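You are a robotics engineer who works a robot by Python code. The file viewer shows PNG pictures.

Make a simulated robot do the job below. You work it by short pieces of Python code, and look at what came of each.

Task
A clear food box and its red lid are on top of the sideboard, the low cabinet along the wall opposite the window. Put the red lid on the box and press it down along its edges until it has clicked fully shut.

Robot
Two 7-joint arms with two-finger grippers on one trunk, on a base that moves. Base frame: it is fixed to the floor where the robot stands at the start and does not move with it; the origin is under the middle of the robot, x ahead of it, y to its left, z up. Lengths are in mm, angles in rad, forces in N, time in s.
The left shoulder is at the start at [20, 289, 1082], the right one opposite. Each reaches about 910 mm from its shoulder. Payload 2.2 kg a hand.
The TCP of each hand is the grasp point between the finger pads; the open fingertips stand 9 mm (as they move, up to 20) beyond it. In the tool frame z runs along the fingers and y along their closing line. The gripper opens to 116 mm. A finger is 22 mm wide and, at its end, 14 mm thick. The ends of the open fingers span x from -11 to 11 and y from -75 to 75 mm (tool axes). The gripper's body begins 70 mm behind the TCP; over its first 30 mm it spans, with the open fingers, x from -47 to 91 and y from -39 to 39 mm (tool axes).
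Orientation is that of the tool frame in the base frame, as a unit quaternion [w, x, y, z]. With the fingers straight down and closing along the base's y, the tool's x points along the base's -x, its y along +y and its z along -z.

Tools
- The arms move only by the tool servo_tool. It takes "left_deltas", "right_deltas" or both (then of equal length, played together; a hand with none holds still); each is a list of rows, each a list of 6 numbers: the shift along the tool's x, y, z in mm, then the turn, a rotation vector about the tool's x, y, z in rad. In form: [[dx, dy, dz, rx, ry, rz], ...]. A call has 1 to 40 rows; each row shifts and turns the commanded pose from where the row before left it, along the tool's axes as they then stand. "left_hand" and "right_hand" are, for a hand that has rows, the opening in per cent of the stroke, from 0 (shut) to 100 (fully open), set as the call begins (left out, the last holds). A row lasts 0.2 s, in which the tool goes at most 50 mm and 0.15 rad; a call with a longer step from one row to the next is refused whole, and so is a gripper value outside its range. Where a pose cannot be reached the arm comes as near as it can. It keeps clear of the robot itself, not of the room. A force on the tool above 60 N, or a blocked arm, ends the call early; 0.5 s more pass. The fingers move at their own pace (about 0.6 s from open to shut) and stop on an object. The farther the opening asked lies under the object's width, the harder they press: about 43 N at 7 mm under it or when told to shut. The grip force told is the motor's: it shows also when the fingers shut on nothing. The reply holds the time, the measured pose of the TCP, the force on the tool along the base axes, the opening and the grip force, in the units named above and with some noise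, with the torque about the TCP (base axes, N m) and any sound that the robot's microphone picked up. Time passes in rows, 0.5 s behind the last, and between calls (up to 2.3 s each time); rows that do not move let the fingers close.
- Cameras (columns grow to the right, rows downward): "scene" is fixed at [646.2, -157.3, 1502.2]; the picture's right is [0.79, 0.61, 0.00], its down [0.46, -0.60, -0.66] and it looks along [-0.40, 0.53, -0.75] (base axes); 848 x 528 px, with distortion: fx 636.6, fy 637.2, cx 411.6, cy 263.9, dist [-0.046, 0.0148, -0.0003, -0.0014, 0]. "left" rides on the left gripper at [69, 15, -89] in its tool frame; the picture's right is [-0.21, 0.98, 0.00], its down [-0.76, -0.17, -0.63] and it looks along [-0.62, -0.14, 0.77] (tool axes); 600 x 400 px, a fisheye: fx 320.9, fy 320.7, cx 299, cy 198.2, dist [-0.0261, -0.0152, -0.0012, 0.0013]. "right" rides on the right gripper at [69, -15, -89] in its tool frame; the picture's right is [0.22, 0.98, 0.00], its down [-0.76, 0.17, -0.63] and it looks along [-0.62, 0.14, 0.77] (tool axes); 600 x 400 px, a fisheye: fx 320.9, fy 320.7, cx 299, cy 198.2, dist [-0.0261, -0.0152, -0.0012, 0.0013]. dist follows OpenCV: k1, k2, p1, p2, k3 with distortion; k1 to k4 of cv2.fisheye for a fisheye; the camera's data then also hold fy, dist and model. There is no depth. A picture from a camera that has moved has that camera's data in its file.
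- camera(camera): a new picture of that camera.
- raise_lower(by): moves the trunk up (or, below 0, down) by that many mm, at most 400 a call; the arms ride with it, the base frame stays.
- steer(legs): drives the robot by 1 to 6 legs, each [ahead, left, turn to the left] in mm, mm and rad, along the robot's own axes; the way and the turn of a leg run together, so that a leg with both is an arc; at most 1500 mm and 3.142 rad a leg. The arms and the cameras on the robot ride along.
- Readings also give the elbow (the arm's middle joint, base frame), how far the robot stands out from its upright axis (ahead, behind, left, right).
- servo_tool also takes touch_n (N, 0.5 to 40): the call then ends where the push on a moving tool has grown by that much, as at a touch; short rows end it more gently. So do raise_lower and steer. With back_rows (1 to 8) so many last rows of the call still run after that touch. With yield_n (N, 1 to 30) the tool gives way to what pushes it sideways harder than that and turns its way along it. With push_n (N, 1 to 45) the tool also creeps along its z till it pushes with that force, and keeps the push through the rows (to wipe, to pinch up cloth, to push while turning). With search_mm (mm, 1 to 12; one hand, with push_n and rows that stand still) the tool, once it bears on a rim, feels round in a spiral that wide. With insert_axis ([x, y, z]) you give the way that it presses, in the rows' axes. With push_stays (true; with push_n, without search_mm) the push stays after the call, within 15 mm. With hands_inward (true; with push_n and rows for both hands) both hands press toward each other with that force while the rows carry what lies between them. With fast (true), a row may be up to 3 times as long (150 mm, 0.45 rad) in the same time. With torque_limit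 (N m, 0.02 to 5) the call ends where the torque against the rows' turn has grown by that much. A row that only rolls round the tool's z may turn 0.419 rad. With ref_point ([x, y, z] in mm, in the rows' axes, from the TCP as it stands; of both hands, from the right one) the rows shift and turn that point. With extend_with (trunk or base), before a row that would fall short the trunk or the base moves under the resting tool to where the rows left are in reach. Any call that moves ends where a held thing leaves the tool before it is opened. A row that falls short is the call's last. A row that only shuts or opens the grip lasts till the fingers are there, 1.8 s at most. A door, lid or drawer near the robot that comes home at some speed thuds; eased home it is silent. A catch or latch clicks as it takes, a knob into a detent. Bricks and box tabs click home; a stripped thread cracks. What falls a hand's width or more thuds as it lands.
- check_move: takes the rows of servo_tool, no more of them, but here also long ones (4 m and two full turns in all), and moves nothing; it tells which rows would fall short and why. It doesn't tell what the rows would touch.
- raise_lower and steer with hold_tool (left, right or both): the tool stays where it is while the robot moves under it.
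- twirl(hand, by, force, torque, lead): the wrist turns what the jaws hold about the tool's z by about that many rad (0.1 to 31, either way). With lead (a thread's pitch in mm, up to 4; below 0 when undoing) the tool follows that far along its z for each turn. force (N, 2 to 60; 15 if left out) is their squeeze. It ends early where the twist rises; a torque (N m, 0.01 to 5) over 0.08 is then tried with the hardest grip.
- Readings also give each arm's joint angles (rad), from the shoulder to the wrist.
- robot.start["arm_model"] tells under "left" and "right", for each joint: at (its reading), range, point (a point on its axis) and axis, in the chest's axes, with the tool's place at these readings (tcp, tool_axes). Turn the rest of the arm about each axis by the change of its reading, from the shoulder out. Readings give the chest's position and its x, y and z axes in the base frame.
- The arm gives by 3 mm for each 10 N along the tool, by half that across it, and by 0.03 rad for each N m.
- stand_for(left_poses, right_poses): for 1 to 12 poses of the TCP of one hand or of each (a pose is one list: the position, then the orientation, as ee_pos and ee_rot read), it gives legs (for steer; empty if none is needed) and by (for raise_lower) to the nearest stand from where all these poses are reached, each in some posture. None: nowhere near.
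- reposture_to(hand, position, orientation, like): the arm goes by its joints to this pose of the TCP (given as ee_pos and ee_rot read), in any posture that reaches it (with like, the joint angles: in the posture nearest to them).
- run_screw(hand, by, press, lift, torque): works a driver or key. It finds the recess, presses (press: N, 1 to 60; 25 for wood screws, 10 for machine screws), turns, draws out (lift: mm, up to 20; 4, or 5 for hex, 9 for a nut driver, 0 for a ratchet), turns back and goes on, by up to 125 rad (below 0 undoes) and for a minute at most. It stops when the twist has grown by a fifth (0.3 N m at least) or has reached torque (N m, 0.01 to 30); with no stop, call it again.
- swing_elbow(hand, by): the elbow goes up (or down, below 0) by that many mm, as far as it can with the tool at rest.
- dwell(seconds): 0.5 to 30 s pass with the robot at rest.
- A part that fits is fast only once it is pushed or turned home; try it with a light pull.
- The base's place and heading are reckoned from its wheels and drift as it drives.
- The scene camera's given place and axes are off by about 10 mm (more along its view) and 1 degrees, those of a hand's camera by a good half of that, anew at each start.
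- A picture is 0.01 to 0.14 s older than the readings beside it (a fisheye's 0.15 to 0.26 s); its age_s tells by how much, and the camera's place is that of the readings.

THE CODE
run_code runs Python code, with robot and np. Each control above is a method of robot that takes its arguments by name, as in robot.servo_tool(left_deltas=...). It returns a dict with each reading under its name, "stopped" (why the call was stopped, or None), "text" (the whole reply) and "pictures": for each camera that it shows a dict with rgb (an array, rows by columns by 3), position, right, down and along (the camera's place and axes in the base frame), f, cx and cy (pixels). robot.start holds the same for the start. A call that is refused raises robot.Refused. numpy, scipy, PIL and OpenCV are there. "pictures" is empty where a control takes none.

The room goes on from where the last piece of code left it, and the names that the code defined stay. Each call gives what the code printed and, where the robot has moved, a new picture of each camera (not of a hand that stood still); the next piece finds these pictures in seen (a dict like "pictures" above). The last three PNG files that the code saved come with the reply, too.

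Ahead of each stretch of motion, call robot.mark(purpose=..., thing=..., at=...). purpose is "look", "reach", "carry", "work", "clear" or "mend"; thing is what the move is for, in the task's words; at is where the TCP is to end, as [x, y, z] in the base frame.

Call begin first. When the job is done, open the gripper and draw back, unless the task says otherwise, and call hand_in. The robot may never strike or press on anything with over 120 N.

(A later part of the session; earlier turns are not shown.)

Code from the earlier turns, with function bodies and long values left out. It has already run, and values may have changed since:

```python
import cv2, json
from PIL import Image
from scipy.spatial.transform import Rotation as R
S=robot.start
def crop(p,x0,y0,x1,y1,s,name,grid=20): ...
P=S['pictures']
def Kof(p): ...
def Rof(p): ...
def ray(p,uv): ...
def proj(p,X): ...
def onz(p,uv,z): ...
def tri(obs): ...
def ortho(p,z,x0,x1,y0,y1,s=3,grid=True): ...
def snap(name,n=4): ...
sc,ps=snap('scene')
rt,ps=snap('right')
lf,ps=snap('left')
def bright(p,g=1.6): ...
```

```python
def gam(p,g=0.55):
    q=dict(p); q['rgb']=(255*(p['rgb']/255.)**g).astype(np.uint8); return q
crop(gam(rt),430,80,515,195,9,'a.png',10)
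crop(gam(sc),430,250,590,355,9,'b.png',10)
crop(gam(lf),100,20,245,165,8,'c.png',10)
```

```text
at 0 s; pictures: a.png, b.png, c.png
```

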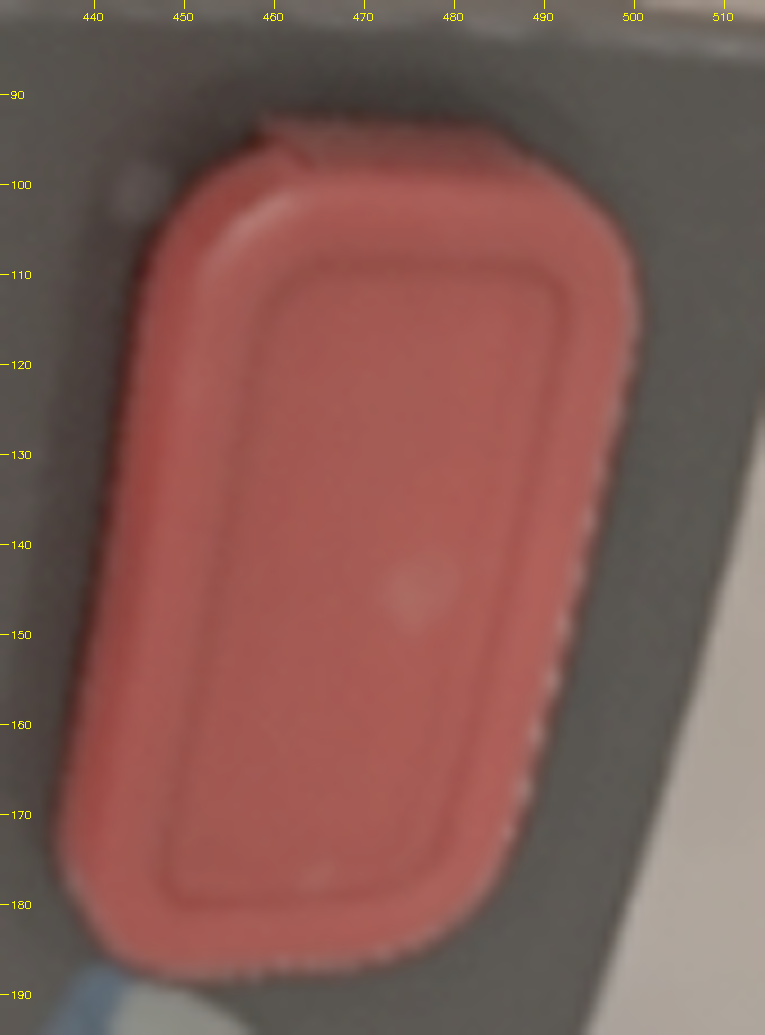

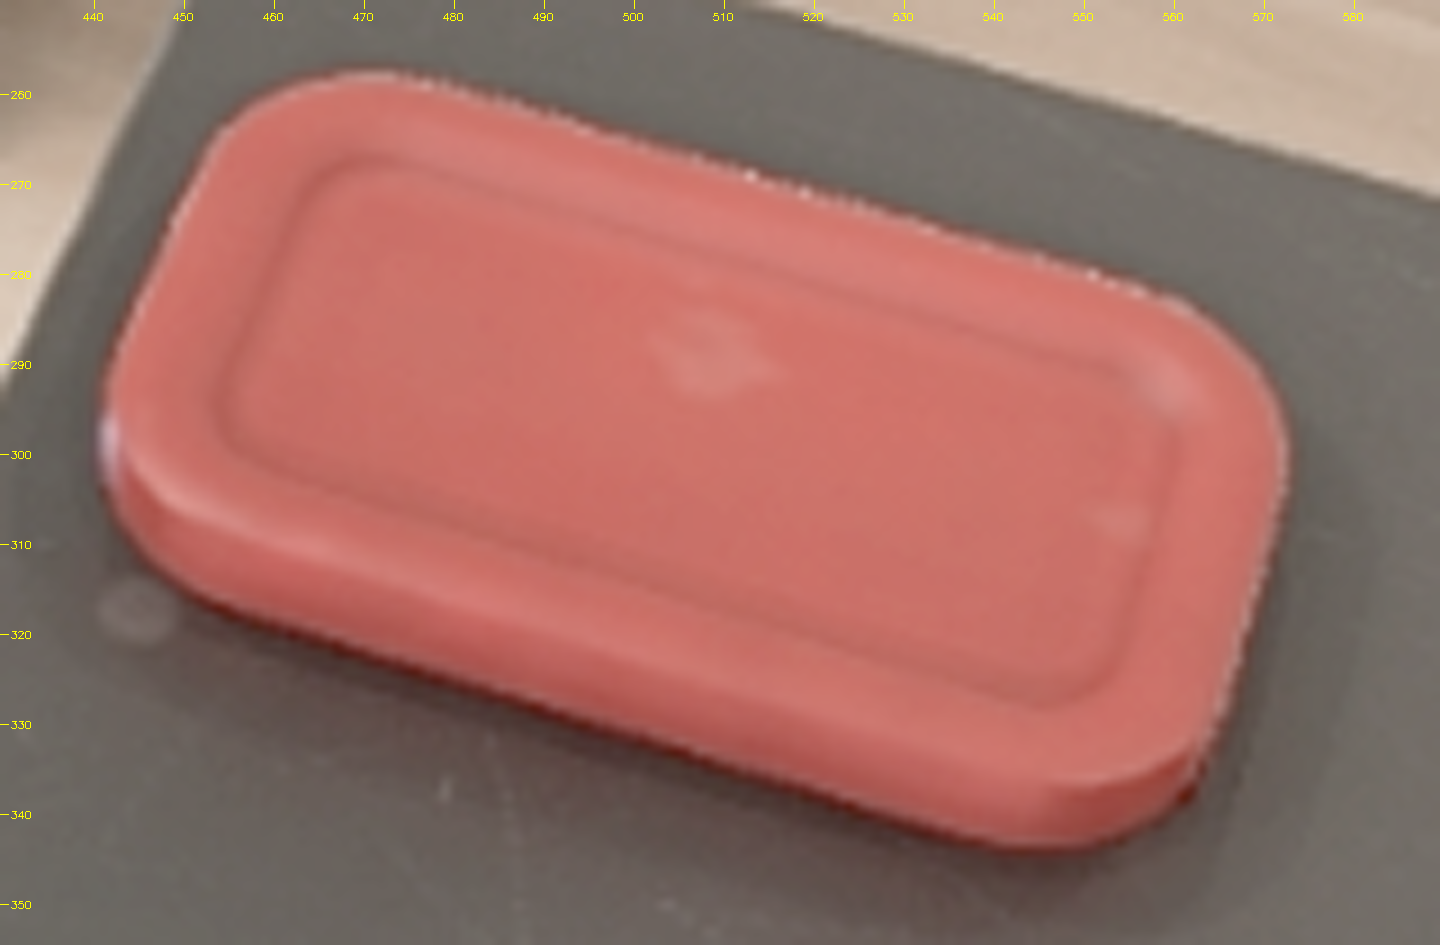

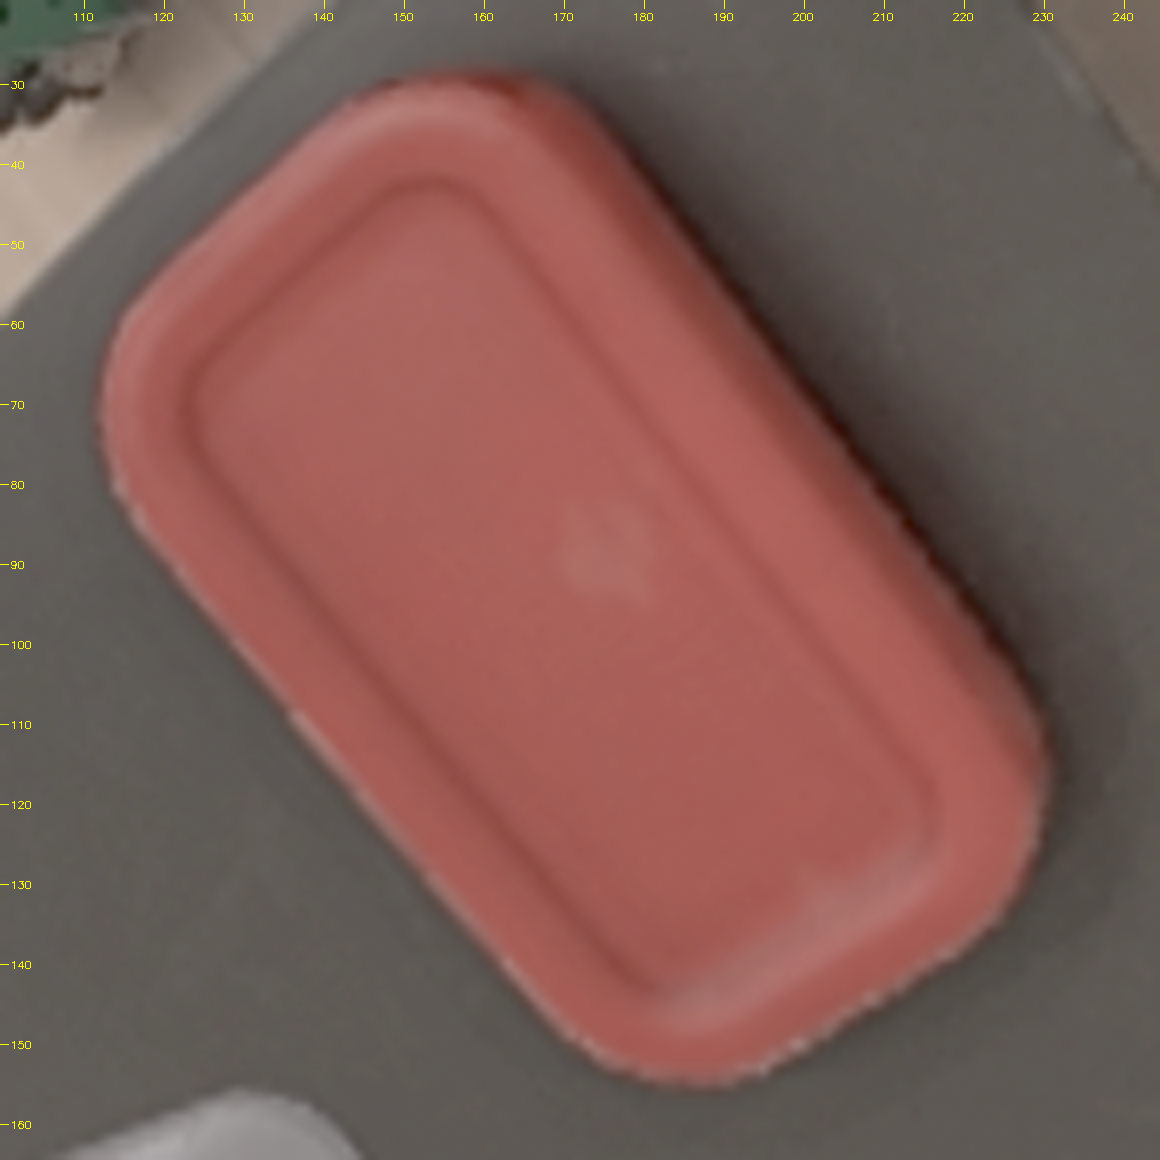

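```python
def blob(p,uv,r=6,sign=1):
    g=p['rgb'].astype(float).mean(2)*sign
    u,v=uv
    for it in range(4):
        x0,y0=int(round(u))-r-2,int(round(v))-r-2
        w=g[y0:y0+2*r+5,x0:x0+2*r+5]; Y,X=np.mgrid[y0:y0+2*r+5,x0:x0+2*r+5]
        d=np.hypot(X-u,Y-v); ring=(d>r)&(d<=r+2)
        A=np.c_[X[ring],Y[ring],np.ones(ring.sum())]; c=np.linalg.lstsq(A,w[ring],rcond=None)[0]
        e=(w-(c[0]*X+c[1]*Y+c[2]))*(d<=r); e=np.clip(e-0.3*e.max(),0,None)
        u,v=(e*X).sum()/e.sum(),(e*Y).sum()/e.sum()
    return np.array([u,v])
spots={'s2':[(sc,(456.7,497.7),6),(rt,(303.7,159.5),4)],
 's3':[(sc,(707,352),7),(lf,(296,215.3),6)],
 's4':[(sc,(657,442),4),(rt,(333,253),4),(lf,(178.5,260.3),4)],
 's5':[(rt,(198.5,117),6),(lf,(22.5,187.5),4)],
 's7':[(sc,(517.5,453),5),(rt,(350,180),3)]}
PT={}
for k,v in spots.items():
    PT[k]=[(p,blob(p,uv,r)) for p,uv,r in v]; print(k,[o[1] for o in PT[k]],tri(PT[k]))
PT['s1']=[(sc,np.array([444.6,317.4])),(rt,np.array([445,100.7]))]
PT['c2']=[(sc,np.array([742.3,315])),(lf,np.array([354,211.2]))]
crop(gam(sc,.8),130,120,330,310,6,'a.png',10)
crop(gam(sc,.8),540,0,660,105,9,'b.png',10)
def T_of(r,h):
    q=r[h+'_ee_rot']; return np.array(r[h+'_ee_pos'],float),R.from_quat([q[1],q[2],q[3],q[0]]).as_matrix()
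for h,c in (('left',lf),('right',rt)):
    t,M=T_of(S,h)
    pts=np.array([[11,-57.2,9],[11,57.2,9],[-11,-57.2,9],[-11,57.2,9]])@M.T+t
    print(h,proj(c,pts),proj(sc,pts))
    print((c['position']-t)@M, Rof(c)@M)
```

```text
s2 [array([456.682, 498.027]), array([303.857, 159.221])] (array([521.705,  87.155, 797.656]), [array([-1.1,  1. ]), array([0.9, 0.5])])
s3 [array([706.797, 351.944]), array([296.252, 215.566])] (array([672.851, 447.723, 794.131]), [array([-4. ,  1.1]), array([2.1, 2.3])])
s4 [array([656.573, 441.943]), array([333.023, 253.579]), array([178.487, 260.567])] (array([680.331, 217.266, 850.14 ]), [array([-7.2, 30.4]), array([20.9,  5.7]), array([-7.4,  1.2])])
s5 [array([198.637, 117.56 ]), array([ 22.489, 187.844])] (array([467.608, -81.996, 818.112]), [array([ 0.2, -0.7]), array([0.1, 0.5])])
s7 [array([517.875, 453.09 ]), array([350.283, 180.368])] (array([548.055, 174.984, 794.067]), [array([-1.4,  1.7]), array([1.3, 0.8])])
left [[161.457 187.869]
 [447.005 134.968]
 [183.278 225.706]
 [444.428 181.513]] [[550.489  83.775]
 [594.206  44.294]
 [567.23   90.38 ]
 [610.069  49.968]]
[ 71.779  14.142 -89.414] [[-0.215  0.977 -0.002]
 [-0.756 -0.168 -0.632]
 [-0.618 -0.135  0.775]]
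right [[150.719 131.901]
 [439.292 184.938]
 [153.31  179.266]
 [417.237 223.299]] [[172.885 281.968]
 [280.271 199.978]
 [191.748 295.824]
 [298.924 210.904]]
[ 70.078 -14.678 -88.731] [[ 0.214  0.977 -0.001]
 [-0.756  0.165 -0.634]
 [-0.619  0.137  0.774]]
at 0 s; pictures: a.png, b.png
```

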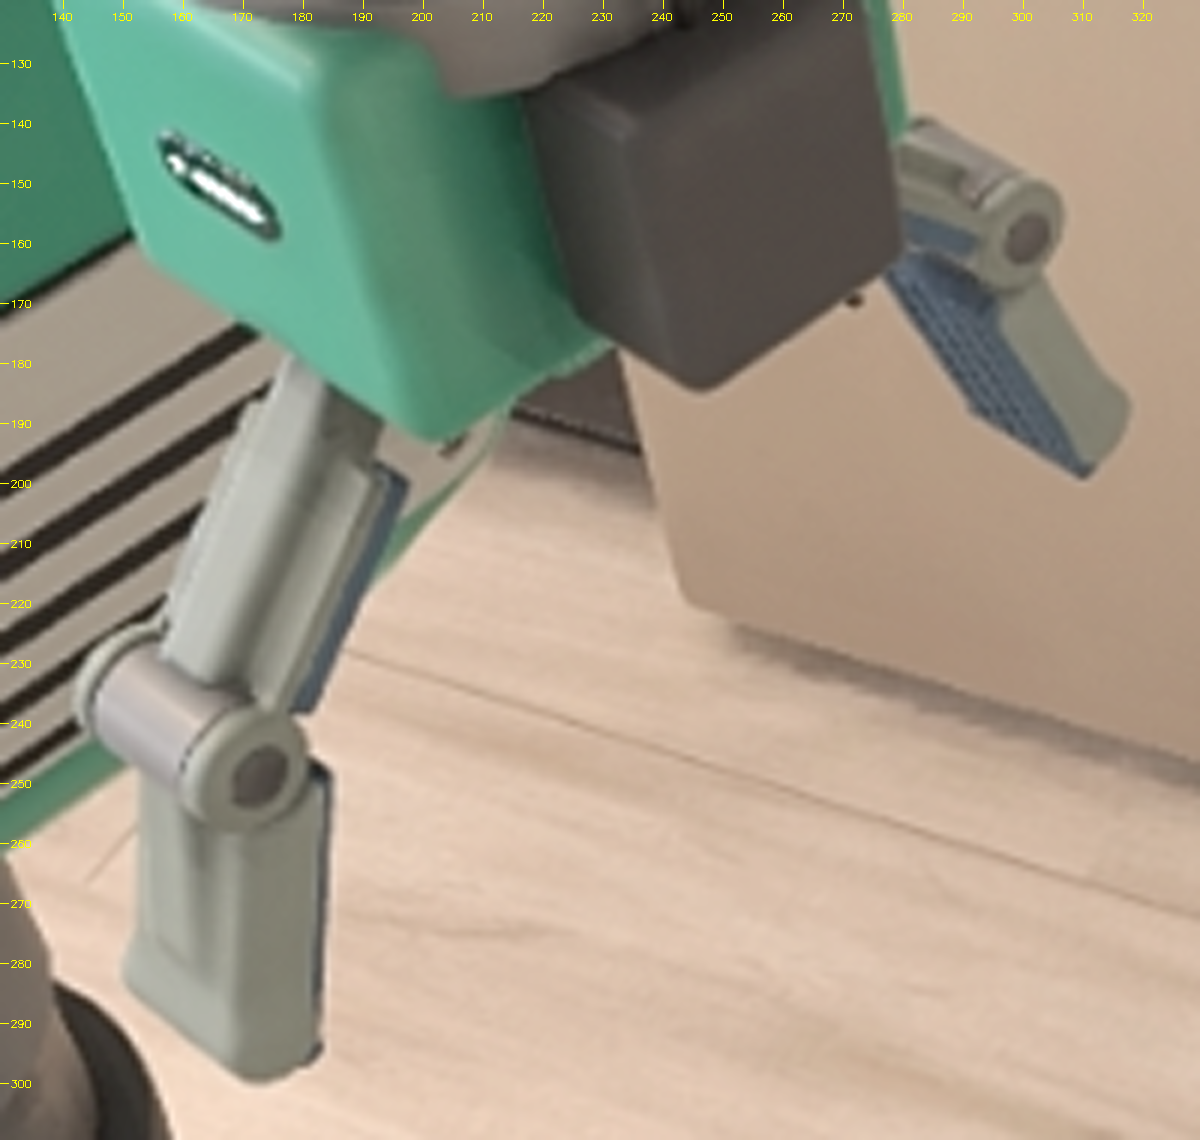

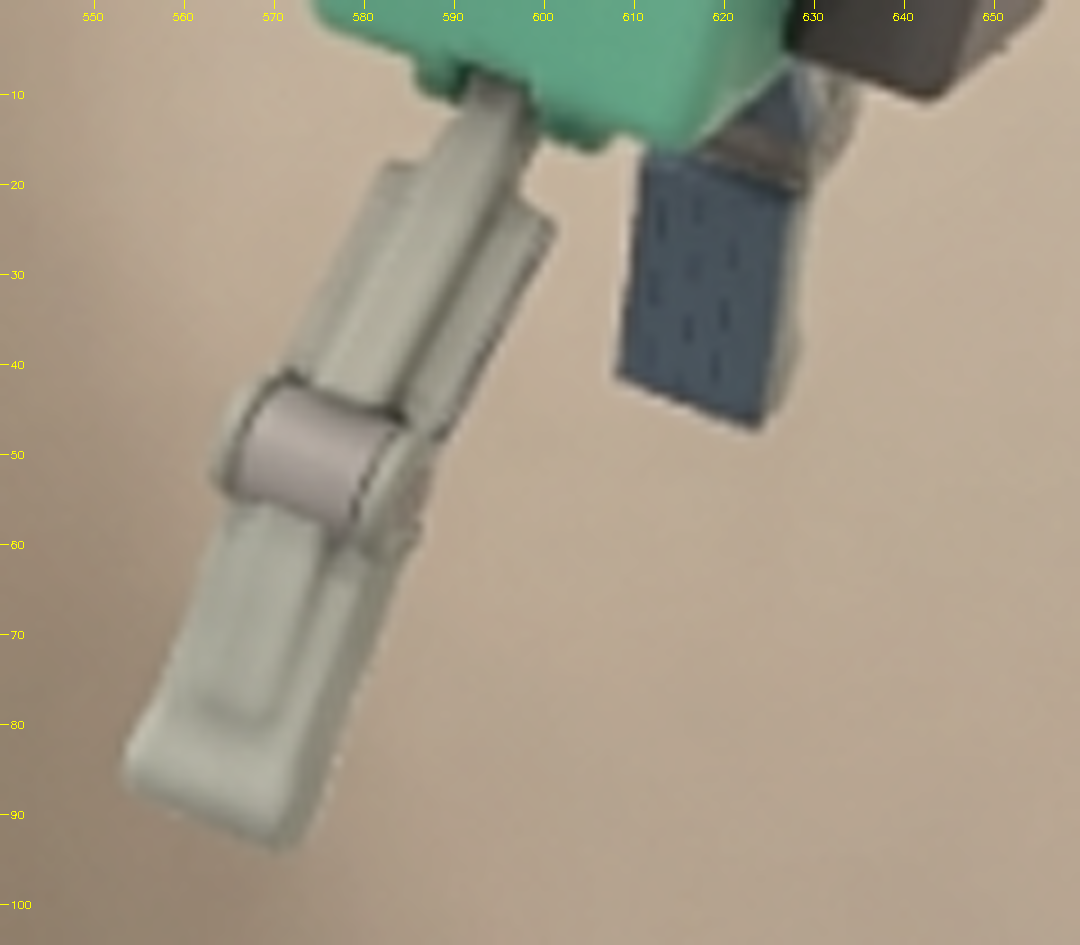

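```python
print(onz(sc,[(656.6,441.9)],795),onz(rt,[(333,253.6)],795),onz(lf,[(178.5,260.6),(205.3,231.3)],795))
PT['s4']=[(rt,np.array([333.02,253.58])),(lf,np.array([178.49,260.57]))]
PT['s8']=[(sc,np.array([656.57,441.94])),(lf,blob(lf,(205.3,231.3),3))]
print(PT['s8'][1][1],tri(PT['s4']),tri(PT['s8']))
from scipy import ndimage as ni
from scipy.optimize import least_squares
from scipy.spatial import ConvexHull
def contour(p,chan,thr,seed,step=2):
    m=(chan>thr); lab,n=ni.label(m); m=ni.binary_fill_holes(lab==lab[seed[1],seed[0]])
    c=max(cv2.findContours(m.astype(np.uint8),cv2.RETR_EXTERNAL,cv2.CHAIN_APPROX_NONE)[0],key=len)[:,0,:].astype(float)
    cs=ni.gaussian_filter1d(c,2.5,axis=0,mode='wrap'); t=np.roll(cs,-1,0)-np.roll(cs,1,0); t/=np.linalg.norm(t,axis=1)[:,None]
    n=np.c_[t[:,1],-t[:,0]]
    if ((cs-cs.mean(0))*n).sum()<0: n=-n
    out=[]; s=np.arange(-3.5,3.51,.1)
    for q,nn in zip(cs[::step],n[::step]):
        v=ni.map_coordinates(chan,[q[1]+s*nn[1],q[0]+s*nn[0]],order=3,mode='nearest',prefilter=False)
        g=-np.gradient(v); i=g.argmax(); w=np.clip(g-0.5*g[i],0,None)*(abs(s-s[i])<1.5)
        out.append(q+nn*(w*s).sum()/max(w.sum(),1e-9))
    return np.array(out)
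def redch(p):
    a=p['rgb'].astype(float); return a[...,0]-0.5*(a[...,1]+a[...,2])
def show(p,ptsl,box,s,name,g=.7):
    x0,y0,x1,y1=box
    im=cv2.resize(gam(p,g)['rgb'][y0:y1,x0:x1],None,fx=s,fy=s,interpolation=cv2.INTER_CUBIC).copy()
    cols=[(0,255,0),(0,255,255),(255,255,0),(255,0,255),(80,80,255),(255,255,255)]
    for k,pts in enumerate(ptsl):
        for u,v in pts:
            if np.isfinite(u) and abs(u)<5000 and abs(v)<5000: cv2.circle(im,(int((u-x0+.5)*s),int((v-y0+.5)*s)),1,cols[k%6],-1)
    if name: Image.fromarray(im).save(name)
    return im
def lidcont(p,seed,thr=25):
    rc=redch(p); c0=contour(p,rc,thr,seed); return c0
LC={'sc':lidcont(sc,(500,300),40),'rt':lidcont(rt,(468,140)),'lf':lidcont(lf,(170,90))}
def bluch(p): return p['rgb'][...,2].astype(float)
BC={'sc':contour(sc,bluch(sc),78,(540,390)),'rt':contour(rt,bluch(rt),55,(350,205)),'lf':contour(lf,bluch(lf),60,(135,165))}
show(sc,[LC['sc'],BC['sc']],(430,245,590,510),4,'a.png')
show(rt,[LC['rt'],BC['rt']],(295,85,510,230),6,'b.png')
show(lf,[LC['lf'],BC['lf']],(50,20,240,240),5,'c.png')
```

```text
[[674.511 289.849 795.   ]] [[732.42  196.134 795.   ]] [[738.191 185.396 795.   ]
 [669.976 279.062 795.   ]]
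[205.3   231.185] (array([726.841, 193.579, 802.77 ]), [array([-0.2,  1. ]), array([-0.1, -1. ])]) (array([670.68 , 283.439, 799.57 ]), [array([-4. ,  0.5]), array([1.8, 1.9])])
at 0 s; pictures: a.png, b.png, c.png
```

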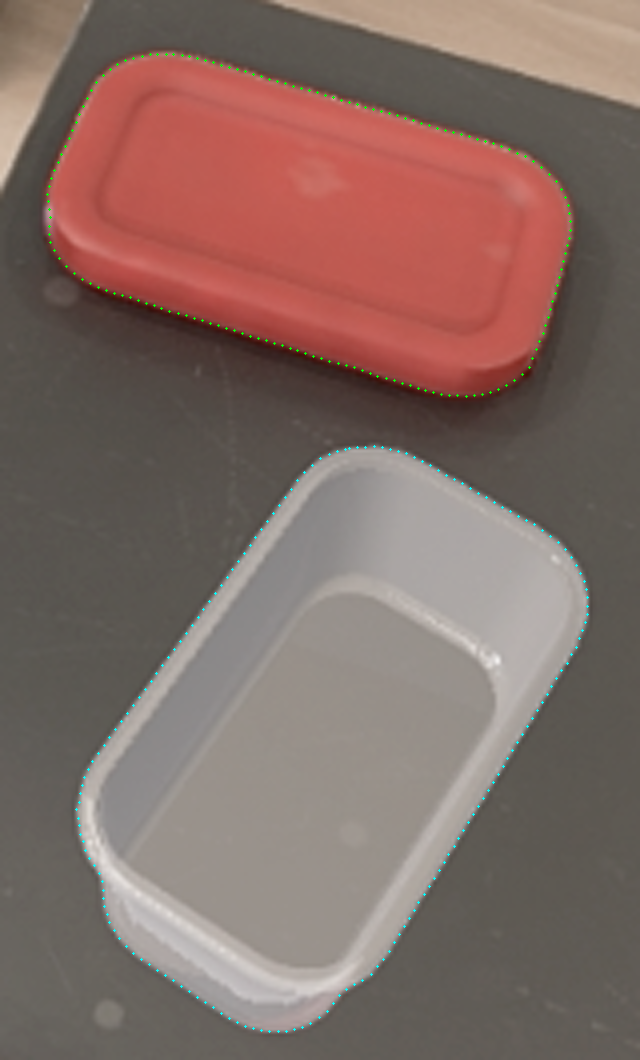

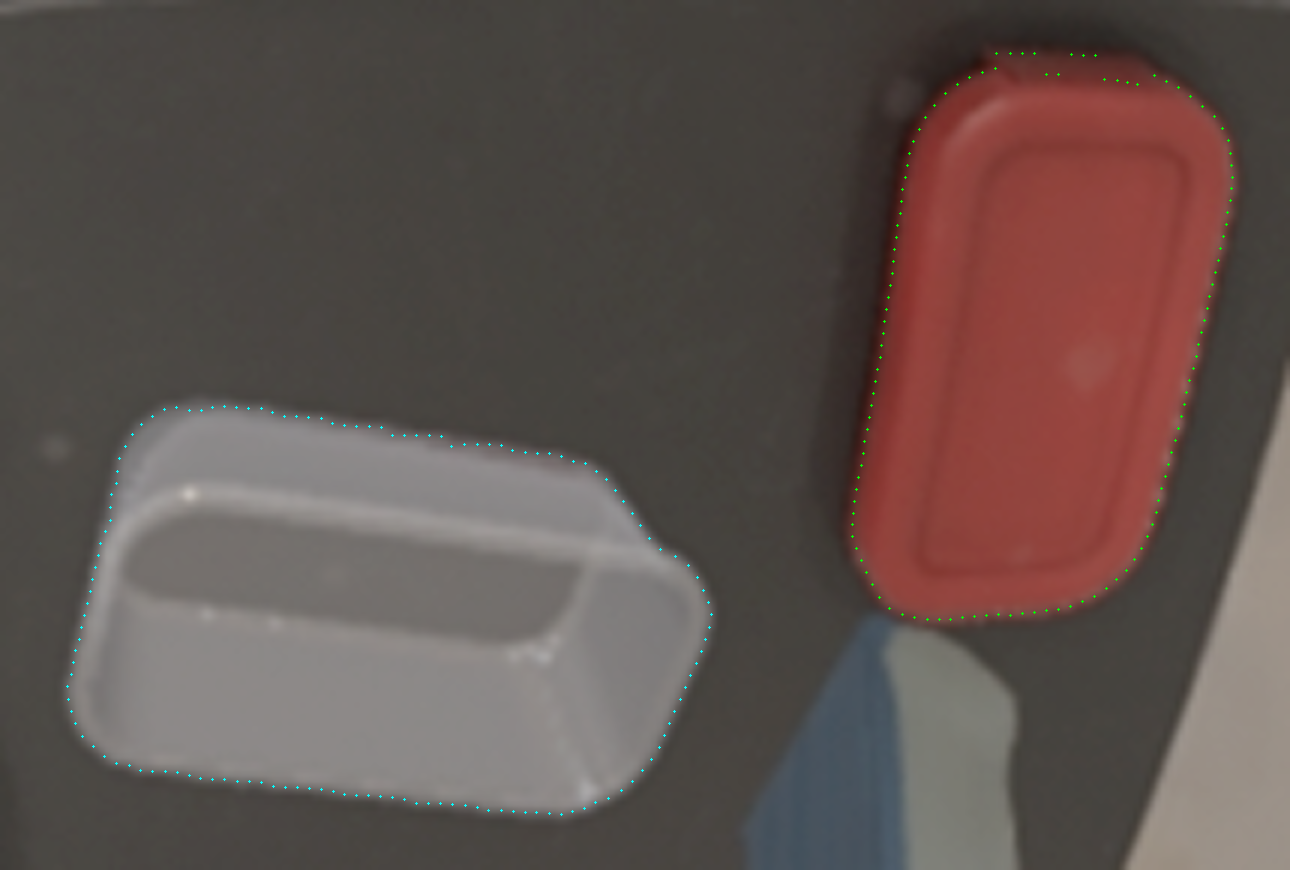

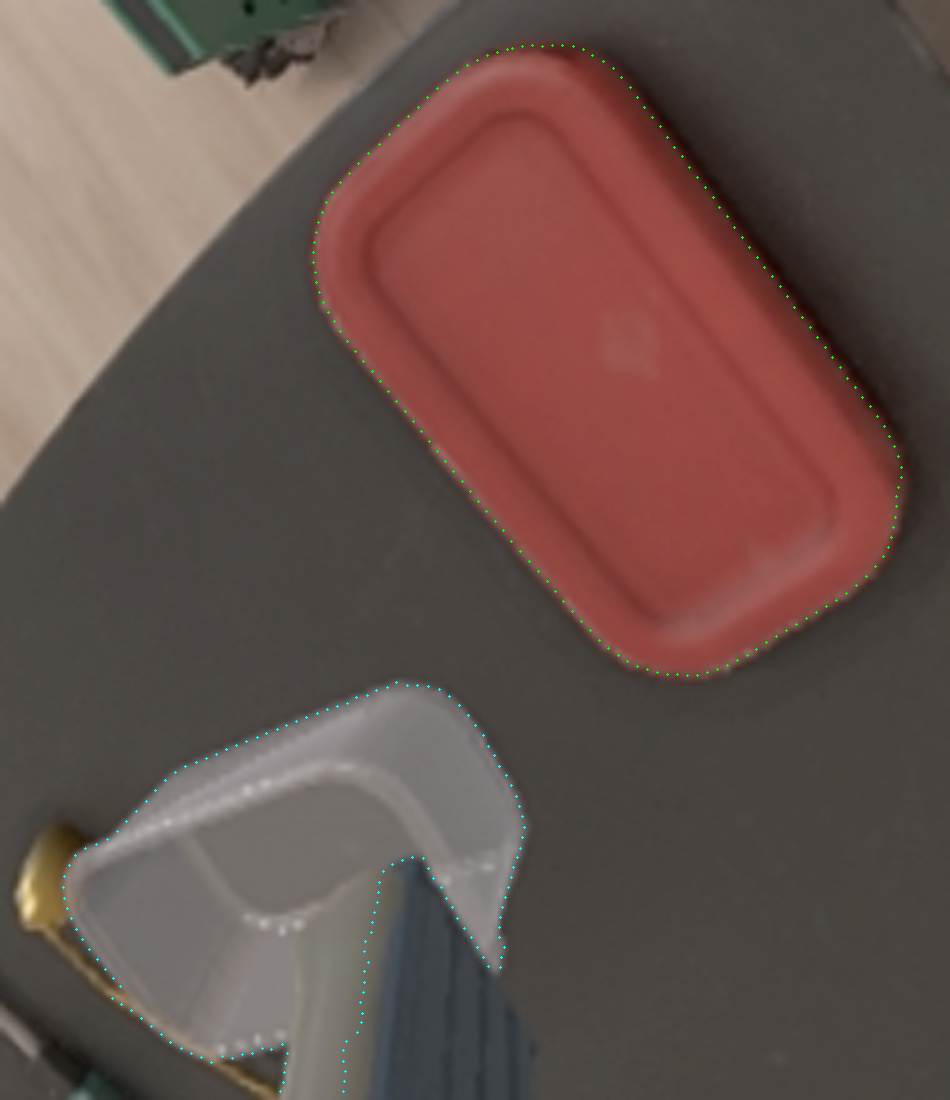

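```python
def sd2(xy,c,yaw,L,W,r):
    d=xy-np.array(c); co,si=np.cos(yaw),np.sin(yaw)
    a=abs(d[...,0]*co+d[...,1]*si)-(L/2-r); b=abs(-d[...,0]*si+d[...,1]*co)-(W/2-r)
    return np.hypot(np.maximum(a,0),np.maximum(b,0))+np.minimum(np.maximum(a,b),0)-r
def rr(c,yaw,L,W,r,z,n=12):
    o=[]
    for k,(sx,sy) in enumerate([(1,1),(-1,1),(-1,-1),(1,-1)]):
        a=np.linspace(k*np.pi/2,(k+1)*np.pi/2,n); o.append(np.c_[sx*(L/2-r)+r*np.cos(a),sy*(W/2-r)+r*np.sin(a)])
    pts=[]
    for k in range(4):
        pts.append(o[k]); pts.append(np.linspace(o[k][-1],o[(k+1)%4][0],30)[1:-1])
    q=np.vstack(pts)@np.array([[np.cos(yaw),np.sin(yaw)],[-np.sin(yaw),np.cos(yaw)]])+c
    return np.c_[q,np.full(len(q),z)]
def corr(p,e):
    # e: camera-frame shift (mm), camera-frame turn (rad)
    M=Rof(p); q=dict(p); q['position']=p['position']+e[:3]@M
    M2=R.from_rotvec(e[3:6]).as_matrix().T@M
    q['right'],q['down'],q['along']=M2; return q
def sil(p,uv,c,yaw,levels):
    d=ray(p,uv); lv=np.array(levels)
    t=(lv[:,0][:,None]-p['position'][2])/d[:,2][None]
    xy=p['position'][:2]+d[None,:,:2]*t[...,None]
    s=sd2(xy,c,yaw,lv[:,1][:,None],lv[:,2][:,None],lv[:,3][:,None])
    i=s.argmin(0); j=np.arange(len(d))
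    return s[i,j]*p['f']/t[i,j]*0.85
def lidlev(v,zt=None):
    zt=v['lz'] if zt is None else zt
    L,W,r=v['lL'],v['lW'],v['lr']
    return [(zt,L-5,W-5,r-2.5),(zt-.8,L-1.6,W-1.6,r-.8)]+[(z,L,W,r) for z in np.linspace(zt-2.5,zt-v['lh'],6)]
def boxlev(v):
    L,W,r,z=v['bL'],v['bW'],v['br'],v['bz']; e=v['be']; t=v['bt']
    return [(z,L-1,W-1,r-.5),(z-1,L,W,r),(z-3,L,W,r)]+[(z+(v['tz']+2-z)*s,L-2*e-2*t*s,W-2*e-2*t*s,r-e-v['bdr']*s) for s in np.linspace(0,1,14)]
V=dict(tz=796,lx=415,ly=338,la=.31,lL=172,lW=100,lr=27,lz=818,lh=15,bx=531,by=175,ba=1.61,bL=162,bW=91,br=24,bz=858,be=3,bt=5,bdr=3,
       hx=13,hy=66,hz=-30,fx=11,fy=64,fz=9)
PRI={}
for n,(a,b) in dict(scene=(10,.0175),left=(4,.009),right=(4,.009)).items():
    for i in range(6): V[f'{n}{i}']=0; PRI[f'{n}{i}']=(0,a if i<3 else b)
PRI.update(be=(3,2),bdr=(3,3),fx=(10.5,1),fz=(9,2),hx=(13,3))
for k,o in PT.items():
    X=tri(o)[0]; V[k+'x'],V[k+'y']=X[:2]
def C(p,v=None):
    v=V if v is None else v
    return corr(p,np.array([v[f"{p['name']}{i}"] for i in range(6)]))
def hand_of(p):
    # tool pose from the camera's nominal mount
    return p['position']-p['M']@p['mount'],p['M']
lf['M']=T_of(S,'left')[1]; rt['M']=T_of(S,'right')[1]
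TL,TR=T_of(S,'left'),T_of(S,'right')
def dark(p,uv,r): return blob(p,uv,r,-1)
# hinge discs and pad tip corners: (camera, hand pose, kind, sx, sy, uv, sigma)
FO=[(lf,TL,'h',1,-1,(95.5,278),1.5),(lf,TL,'h',1,1,(521.3,209.5),1.5),(rt,TR,'h',1,-1,(89.5,211.7),1.5),(rt,TR,'h',1,1,(471,266),1.5),
    (sc,TR,'h',-1,-1,(172.7,248.7),.7),(sc,TR,'h',-1,1,(301,158.7),.7),
    (lf,TL,'f',1,-1,(132.5,191),2),(lf,TL,'f',1,1,(467,126),2),(rt,TR,'f',1,-1,(133.5,135),2),(rt,TR,'f',1,1,(440,187.5),2),
    (sc,TR,'f',-1,1,(310,199.3),1),(sc,TR,'f',1,1,(291.5,187.7),1),(sc,TR,'f',-1,-1,(183,295.5),1.5),
    (sc,TL,'f',1,1,(608,41.3),1),(sc,TL,'f',-1,1,(624.3,47.5),1)]
LCs=[(sc,LC['sc']),(rt,LC['rt'][~((LC['rt'][:,1]<101)&(LC['rt'][:,0]>457)&(LC['rt'][:,0]<488))]),(lf,LC['lf'])]
b=BC['lf']; BCs=[(sc,BC['sc']),(rt,BC['rt']),(lf,b[(b[:,1]<188)|(b[:,0]<98)])]
def resid(v):
    out={}; cc={}
    def Cc(p):
        if id(p) not in cc: cc[id(p)]=C(p,v)
        return cc[id(p)]
    out['pri']=np.array([(v[k]-m)/s for k,(m,s) in PRI.items()])
    out['pt']=np.concatenate([(proj(Cc(p),[v[k+'x'],v[k+'y'],v['tz']])[0]-uv)/.5 for k,o in PT.items() for p,uv in o])
    out['fo']=np.concatenate([(proj(Cc(p),T[0]+T[1]@[sx*v[k+'x'],sy*v[k+'y'],v[k+'z']])[0]-uv)/sg/1.5 for p,T,k,sx,sy,uv,sg in FO])
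    out['lid']=np.concatenate([sil(Cc(p),uv,(v['lx'],v['ly']),v['la'],lidlev(v)) for p,uv in LCs])/1.2
    out['box']=np.concatenate([sil(Cc(p),uv,(v['bx'],v['by']),v['ba'],boxlev(v)) for p,uv in BCs])/1.2
    return out
def solve(fun,V,keys=None,loss='soft_l1'):
    keys=list(V) if keys is None else keys
    def f(x):
        v=dict(V); v.update(zip(keys,x)); return np.concatenate(list(fun(v).values()))
    r=least_squares(f,[V[k] for k in keys],loss=loss,x_scale='jac',max_nfev=60)
    v=dict(V); v.update(zip(keys,r.x)); sd=np.sqrt(np.diag(np.linalg.pinv(r.jac.T@r.jac)))
    print({k:round(float(np.sqrt((a**2).mean())),2) for k,a in fun(v).items()})
    print('  '.join(f'{k}={v[k]:.{4 if s<.05 else 1}f}±{s:.{4 if s<.05 else 1}f}' for k,s in zip(keys,sd)))
    return v
V=solve(resid,V)
print(resid(V)['fo'].reshape(-1,2).T); print(resid(V)['pt'].reshape(-1,2).T)
def over(p,v,box,s,name):
    q=C(p,v)
    return show(p,[proj(q,rr((v['lx'],v['ly']),v['la'],v['lL'],v['lW'],v['lr'],v['lz']-2)),proj(q,rr((v['bx'],v['by']),v['ba'],v['bL'],v['bW'],v['br'],v['bz']))],box,s,name)
over(sc,V,(430,245,590,510),4,'a.png');over(rt,V,(295,85,510,230),6,'b.png');over(lf,V,(50,20,240,240),5,'c.png');
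```

```text
{'pri': 8.39, 'pt': 25.33, 'fo': 11.45, 'lid': 1.37, 'box': 4.32}
tz=652.1±11.4  lx=429.9±2.5  ly=422.9±3.0  la=0.3471±0.0123  lL=188.6±2.4  lW=99.5±1.6  lr=-10.1177±0.0000  lz=735.5±6.9  lh=34.4±1.6  bx=540.9±4.4  by=206.4±2.6  ba=1.7067±0.0133  bL=392.5±3.4  bW=59.4±1.4  br=-101.7532±0.0000  bz=1058.1±5.2  be=21.7±0.7  bt=4.2±0.8  bdr=3.0±3.0  hx=-0.5±3.5  hy=61.1±2.7  hz=-31.8±4.2  fx=9.3±1.5  fy=61.0±2.3  fz=11.3±3.4  scene0=-58.2±7.9  scene1=-27.5±5.3  scene2=14.6±10.1  scene3=-0.0567±0.0084  scene4=0.0897±0.0110  scene5=-0.0458±0.0094  left0=-32.3±2.6  left1=2.2±2.5  left2=20.4±3.7  left3=0.0847±0.0037  left4=0.2723±0.0090  left5=0.1218±0.0104  right0=-1.6±2.2  right1=25.2±5.3  right2=6.3±5.1  right3=0.0293±0.0064  right4=0.0491±0.0074  right5=-0.0687±0.0121  s2x=535.0±5.0  s2y=142.7±4.0  s3x=741.3±6.5  s3y=579.8±6.1  s4x=827.4±9.2  s4y=284.0±4.7  s5x=574.8±7.7  s5y=-101.8±8.1  s7x=569.5±4.6  s7y=249.9±4.1  s1x=361.1±9.2  s1y=368.6±13.7  c2x=760.8±7.2  c2y=712.2±8.5  s8x=738.2±10.1  s8y=372.3±16.7
[[ 18.312   1.556  -4.112  -1.801   3.259   0.855  -0.347  -4.879   3.258  -0.37    1.75    2.62    6.314  -7.273  -9.354]
 [ 32.122   0.506 -33.865 -14.992   1.666  -2.299  10.122   0.999 -24.577 -14.452   1.541   1.944   0.155  -1.309  -1.37 ]]
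[[ -0.191  31.14   -0.83    0.543   0.373  -0.002   0.761 -40.789  -0.239  21.69    0.068   9.619  -1.647   1.969   1.538  -9.249]
 [  0.515 -57.595  19.351 -19.272 -20.82   23.119  -0.095  89.348   0.489 -43.858   6.655 -15.139   1.543 -31.545  31.76    4.404]]
at 0 s; pictures: a.png, b.png, c.png
```

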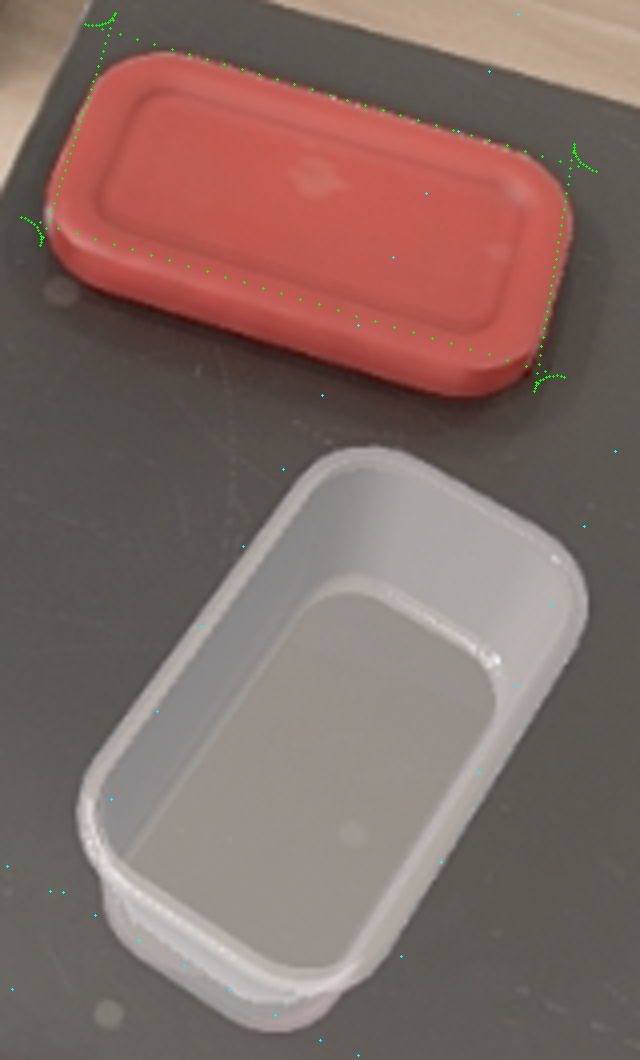

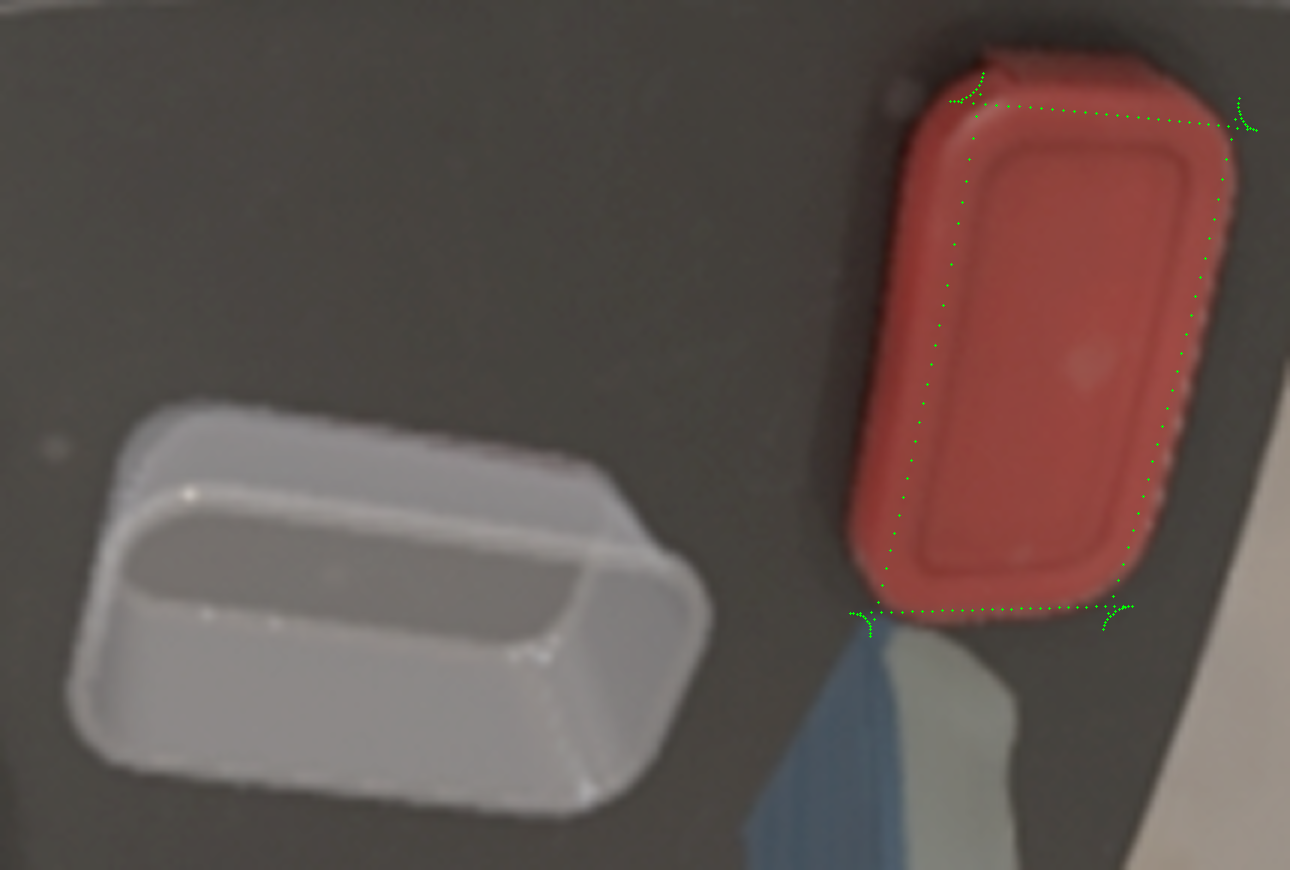

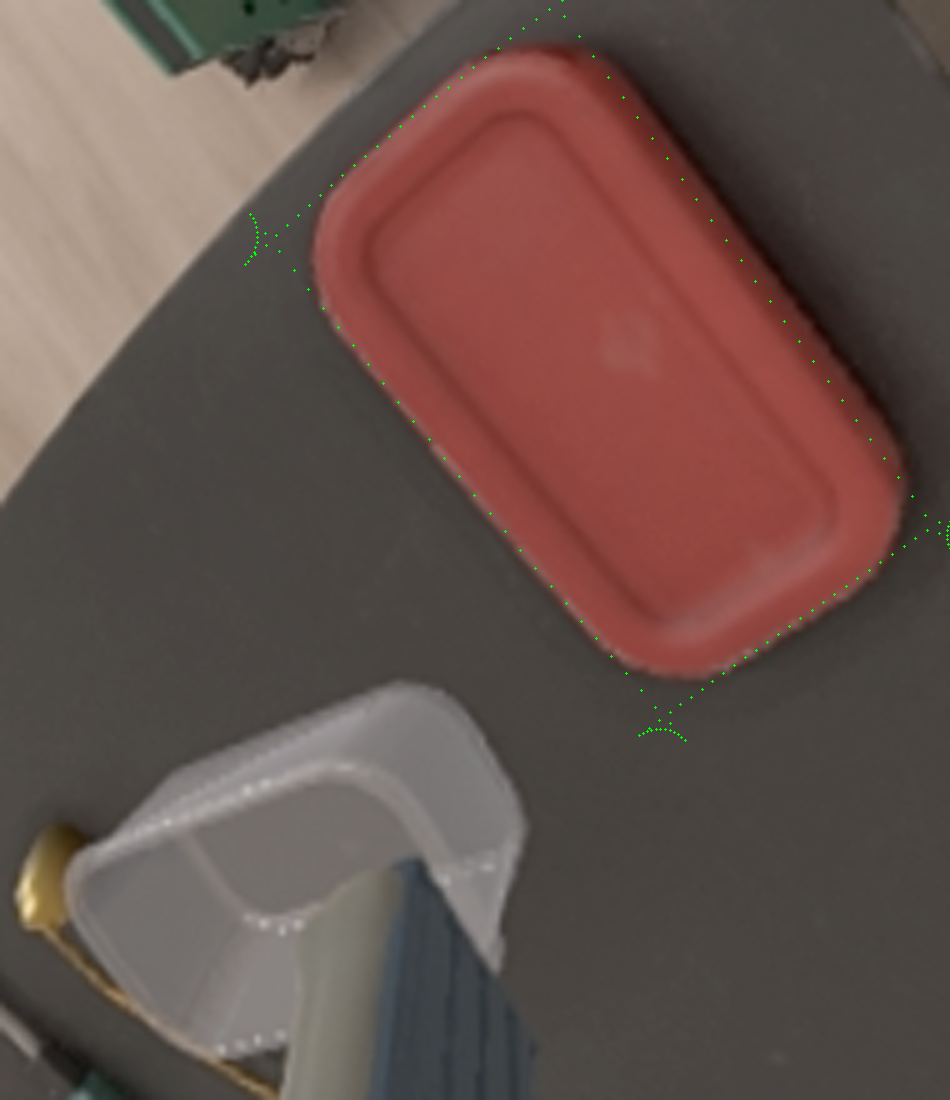

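```python
def solve(fun,V,keys=None,iters=25,hub=1.5,verbose=True):
    keys=list(V) if keys is None else keys
    def f(x):
        v=dict(V); v.update(zip(keys,x)); return np.concatenate(list(fun(v).values()))
    isang=lambda k:(k[-1] in '345' and k[:-1] in ANG) or k.endswith('a')
    sc_=np.array([.003 if isang(k) else 1. for k in keys])
    x=np.array([V[k] for k in keys],float); lam=1e-1
    rho=lambda r:np.sum(2*hub**2*(np.sqrt(1+(r/hub)**2)-1))
    r=f(x)
    for it in range(iters):
        J=np.array([(f(x+np.eye(len(x))[i]*sc_*.02)-r)/.02 for i in range(len(x))]).T
        w=1/np.sqrt(1+(r/hub)**2); H=J.T@(J*w[:,None]); g=J.T@(w*r)
        ok=False
        for k in range(8):
            dx=-np.linalg.solve(H+lam*np.eye(len(x)),g); r2=f(x+dx*sc_)
            if rho(r2)<rho(r): ok=True; break
            lam*=5
        if not ok: break
        gain=rho(r)-rho(r2); x=x+dx*sc_; r=r2; lam=max(lam/4,1e-4)
        if gain<.01: break
    v=dict(V); v.update(zip(keys,x)); sd=np.sqrt(np.diag(np.linalg.inv(H+1e-6*np.eye(len(x)))))*sc_
    if verbose:
        print(it,{k:round(float(np.sqrt((a**2).mean())),2) for k,a in fun(v).items()})
        print('  '.join(f'{k}={v[k]:.{4 if isang(k) else 1}f}±{s:.{4 if isang(k) else 1}f}' for k,s in zip(keys,sd) if not (k[0] in 'sc' and k[1].isdigit())))
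    return v
ANG={'scene','left','right'}
V=dict(tz=796,lx=415,ly=338,la=.31,lL=172,lW=100,lr=27,lz=818,lh=15,bx=531,by=175,ba=1.61,bL=162,bW=91,br=24,bz=858,be=3,bt=5,bdr=3,hx=13,hy=66,hz=-30,fx=11,fy=64,fz=9)
for n in ANG:
    for i in range(6): V[f'{n}{i}']=0
for k,o in PT.items():
    X=tri(o)[0]; V[k+'x'],V[k+'y']=X[:2]
shape=['lx','ly','la','lL','lW','lr','lz','lh','bx','by','ba','bL','bW','br','bz','be','bt','bdr']
V=solve(lambda v:{k:a for k,a in resid(v).items() if k in('pri','pt','fo')},V,[k for k in V if k not in shape])
V=solve(resid,V,shape)
V=solve(resid,V)
print(resid(V)['fo'].reshape(-1,2).T); print(resid(V)['pt'].reshape(-1,2).T)
over(sc,V,(430,245,590,510),4,'a.png');over(rt,V,(295,85,510,230),6,'b.png');over(lf,V,(50,20,240,240),5,'c.png');
```

```text
4 {'pri': 0.82, 'pt': 0.51, 'fo': 0.18}
tz=796.7±3.4  hx=12.0±1.1  hy=60.7±0.7  hz=-37.0±2.0  fx=10.9±0.6  fy=65.5±0.9  fz=8.9±1.7  left0=0.8±0.9  left1=0.8±1.3  left2=6.0±1.8  left3=-0.0006±0.0053  left4=0.0165±0.0044  left5=0.0109±0.0030  right0=2.7±0.9  right1=-0.1±1.3  right2=-8.1±1.9  right3=-0.0021±0.0050  right4=0.0047±0.0039  right5=0.0068±0.0041  scene0=-1.7±3.5  scene1=3.1±2.8  scene2=8.8±3.9  scene3=0.0010±0.0046  scene4=-0.0044±0.0050  scene5=-0.0225±0.0032
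24 {'pri': 109.76, 'pt': 0.51, 'fo': 0.18, 'lid': 0.26, 'box': 45.1}
lx=416.6±0.2  ly=348.6±0.1  la=0.3046±0.0033  lL=170.0±0.5  lW=97.9±0.8  lr=30.4±0.8  lz=825.0±0.5  lh=16.8±1.2  bx=526.0±0.1  by=179.4±0.3  ba=1.3570±0.0026  bL=175.4±0.8  bW=54.1±0.6  br=-1480.2±50.9  bz=1065.6±0.2  be=41.3±0.5  bt=-45.9±0.6  bdr=-1575.1±50.9
24 {'pri': 18.85, 'pt': 18.17, 'fo': 9.8, 'lid': 1.42, 'box': 4.86}
tz=663.8±3.0  lx=366.8±1.1  ly=408.2±1.6  la=0.2863±0.0044  lL=201.0±1.1  lW=108.9±0.9  lr=35.4±1.0  lz=731.5±3.1  lh=29.4±1.1  bx=501.5±1.1  by=226.9±1.3  ba=1.5415±0.0036  bL=209.6±1.3  bW=123.2±1.0  br=-77.2±15.8  bz=1045.5±2.4  be=88.8±0.7  bt=-74.9±0.8  bdr=-191.6±16.1  hx=4.6±1.4  hy=68.6±0.9  hz=-25.4±2.6  fx=13.6±0.8  fy=67.8±1.2  fz=12.0±2.1  left0=-48.4±1.8  left1=21.9±1.7  left2=-11.1±2.0  left3=0.1945±0.0024  left4=0.2299±0.0025  left5=0.1679±0.0023  right0=3.4±1.2  right1=11.6±1.5  right2=4.7±2.0  right3=0.1668±0.0004  right4=0.0448±0.0030  right5=0.0094±0.0030  scene0=50.2±0.5  scene1=34.0±2.2  scene2=-35.5±2.8  scene3=0.0347±0.0023  scene4=-0.0790±0.0015  scene5=0.0007±0.0023
[[ 38.608 -11.566 -15.247   0.708  -0.634  -0.579  14.903  -7.883  -8.627   0.617   2.495   1.618   4.917  -4.431  -2.841]
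 [  0.991 -21.66   -2.721   4.601  -0.193   2.074   5.527  -2.266   0.072   4.021  -1.266  -1.057  -4.706   3.339   3.136]]
[[ -0.585   1.315   3.402  -4.27   37.712  -1.256   1.583 -46.837  -1.56    2.957   1.409   0.719   4.646 -20.115  -0.231  -0.347]
 [  0.547   0.469  -0.19  -21.354  -0.152   2.919  -0.352  66.429   0.645   3.487   1.597 -16.103  -0.321 -33.335  -1.123  14.339]]
at 0 s; pictures: a.png, b.png, c.png
```

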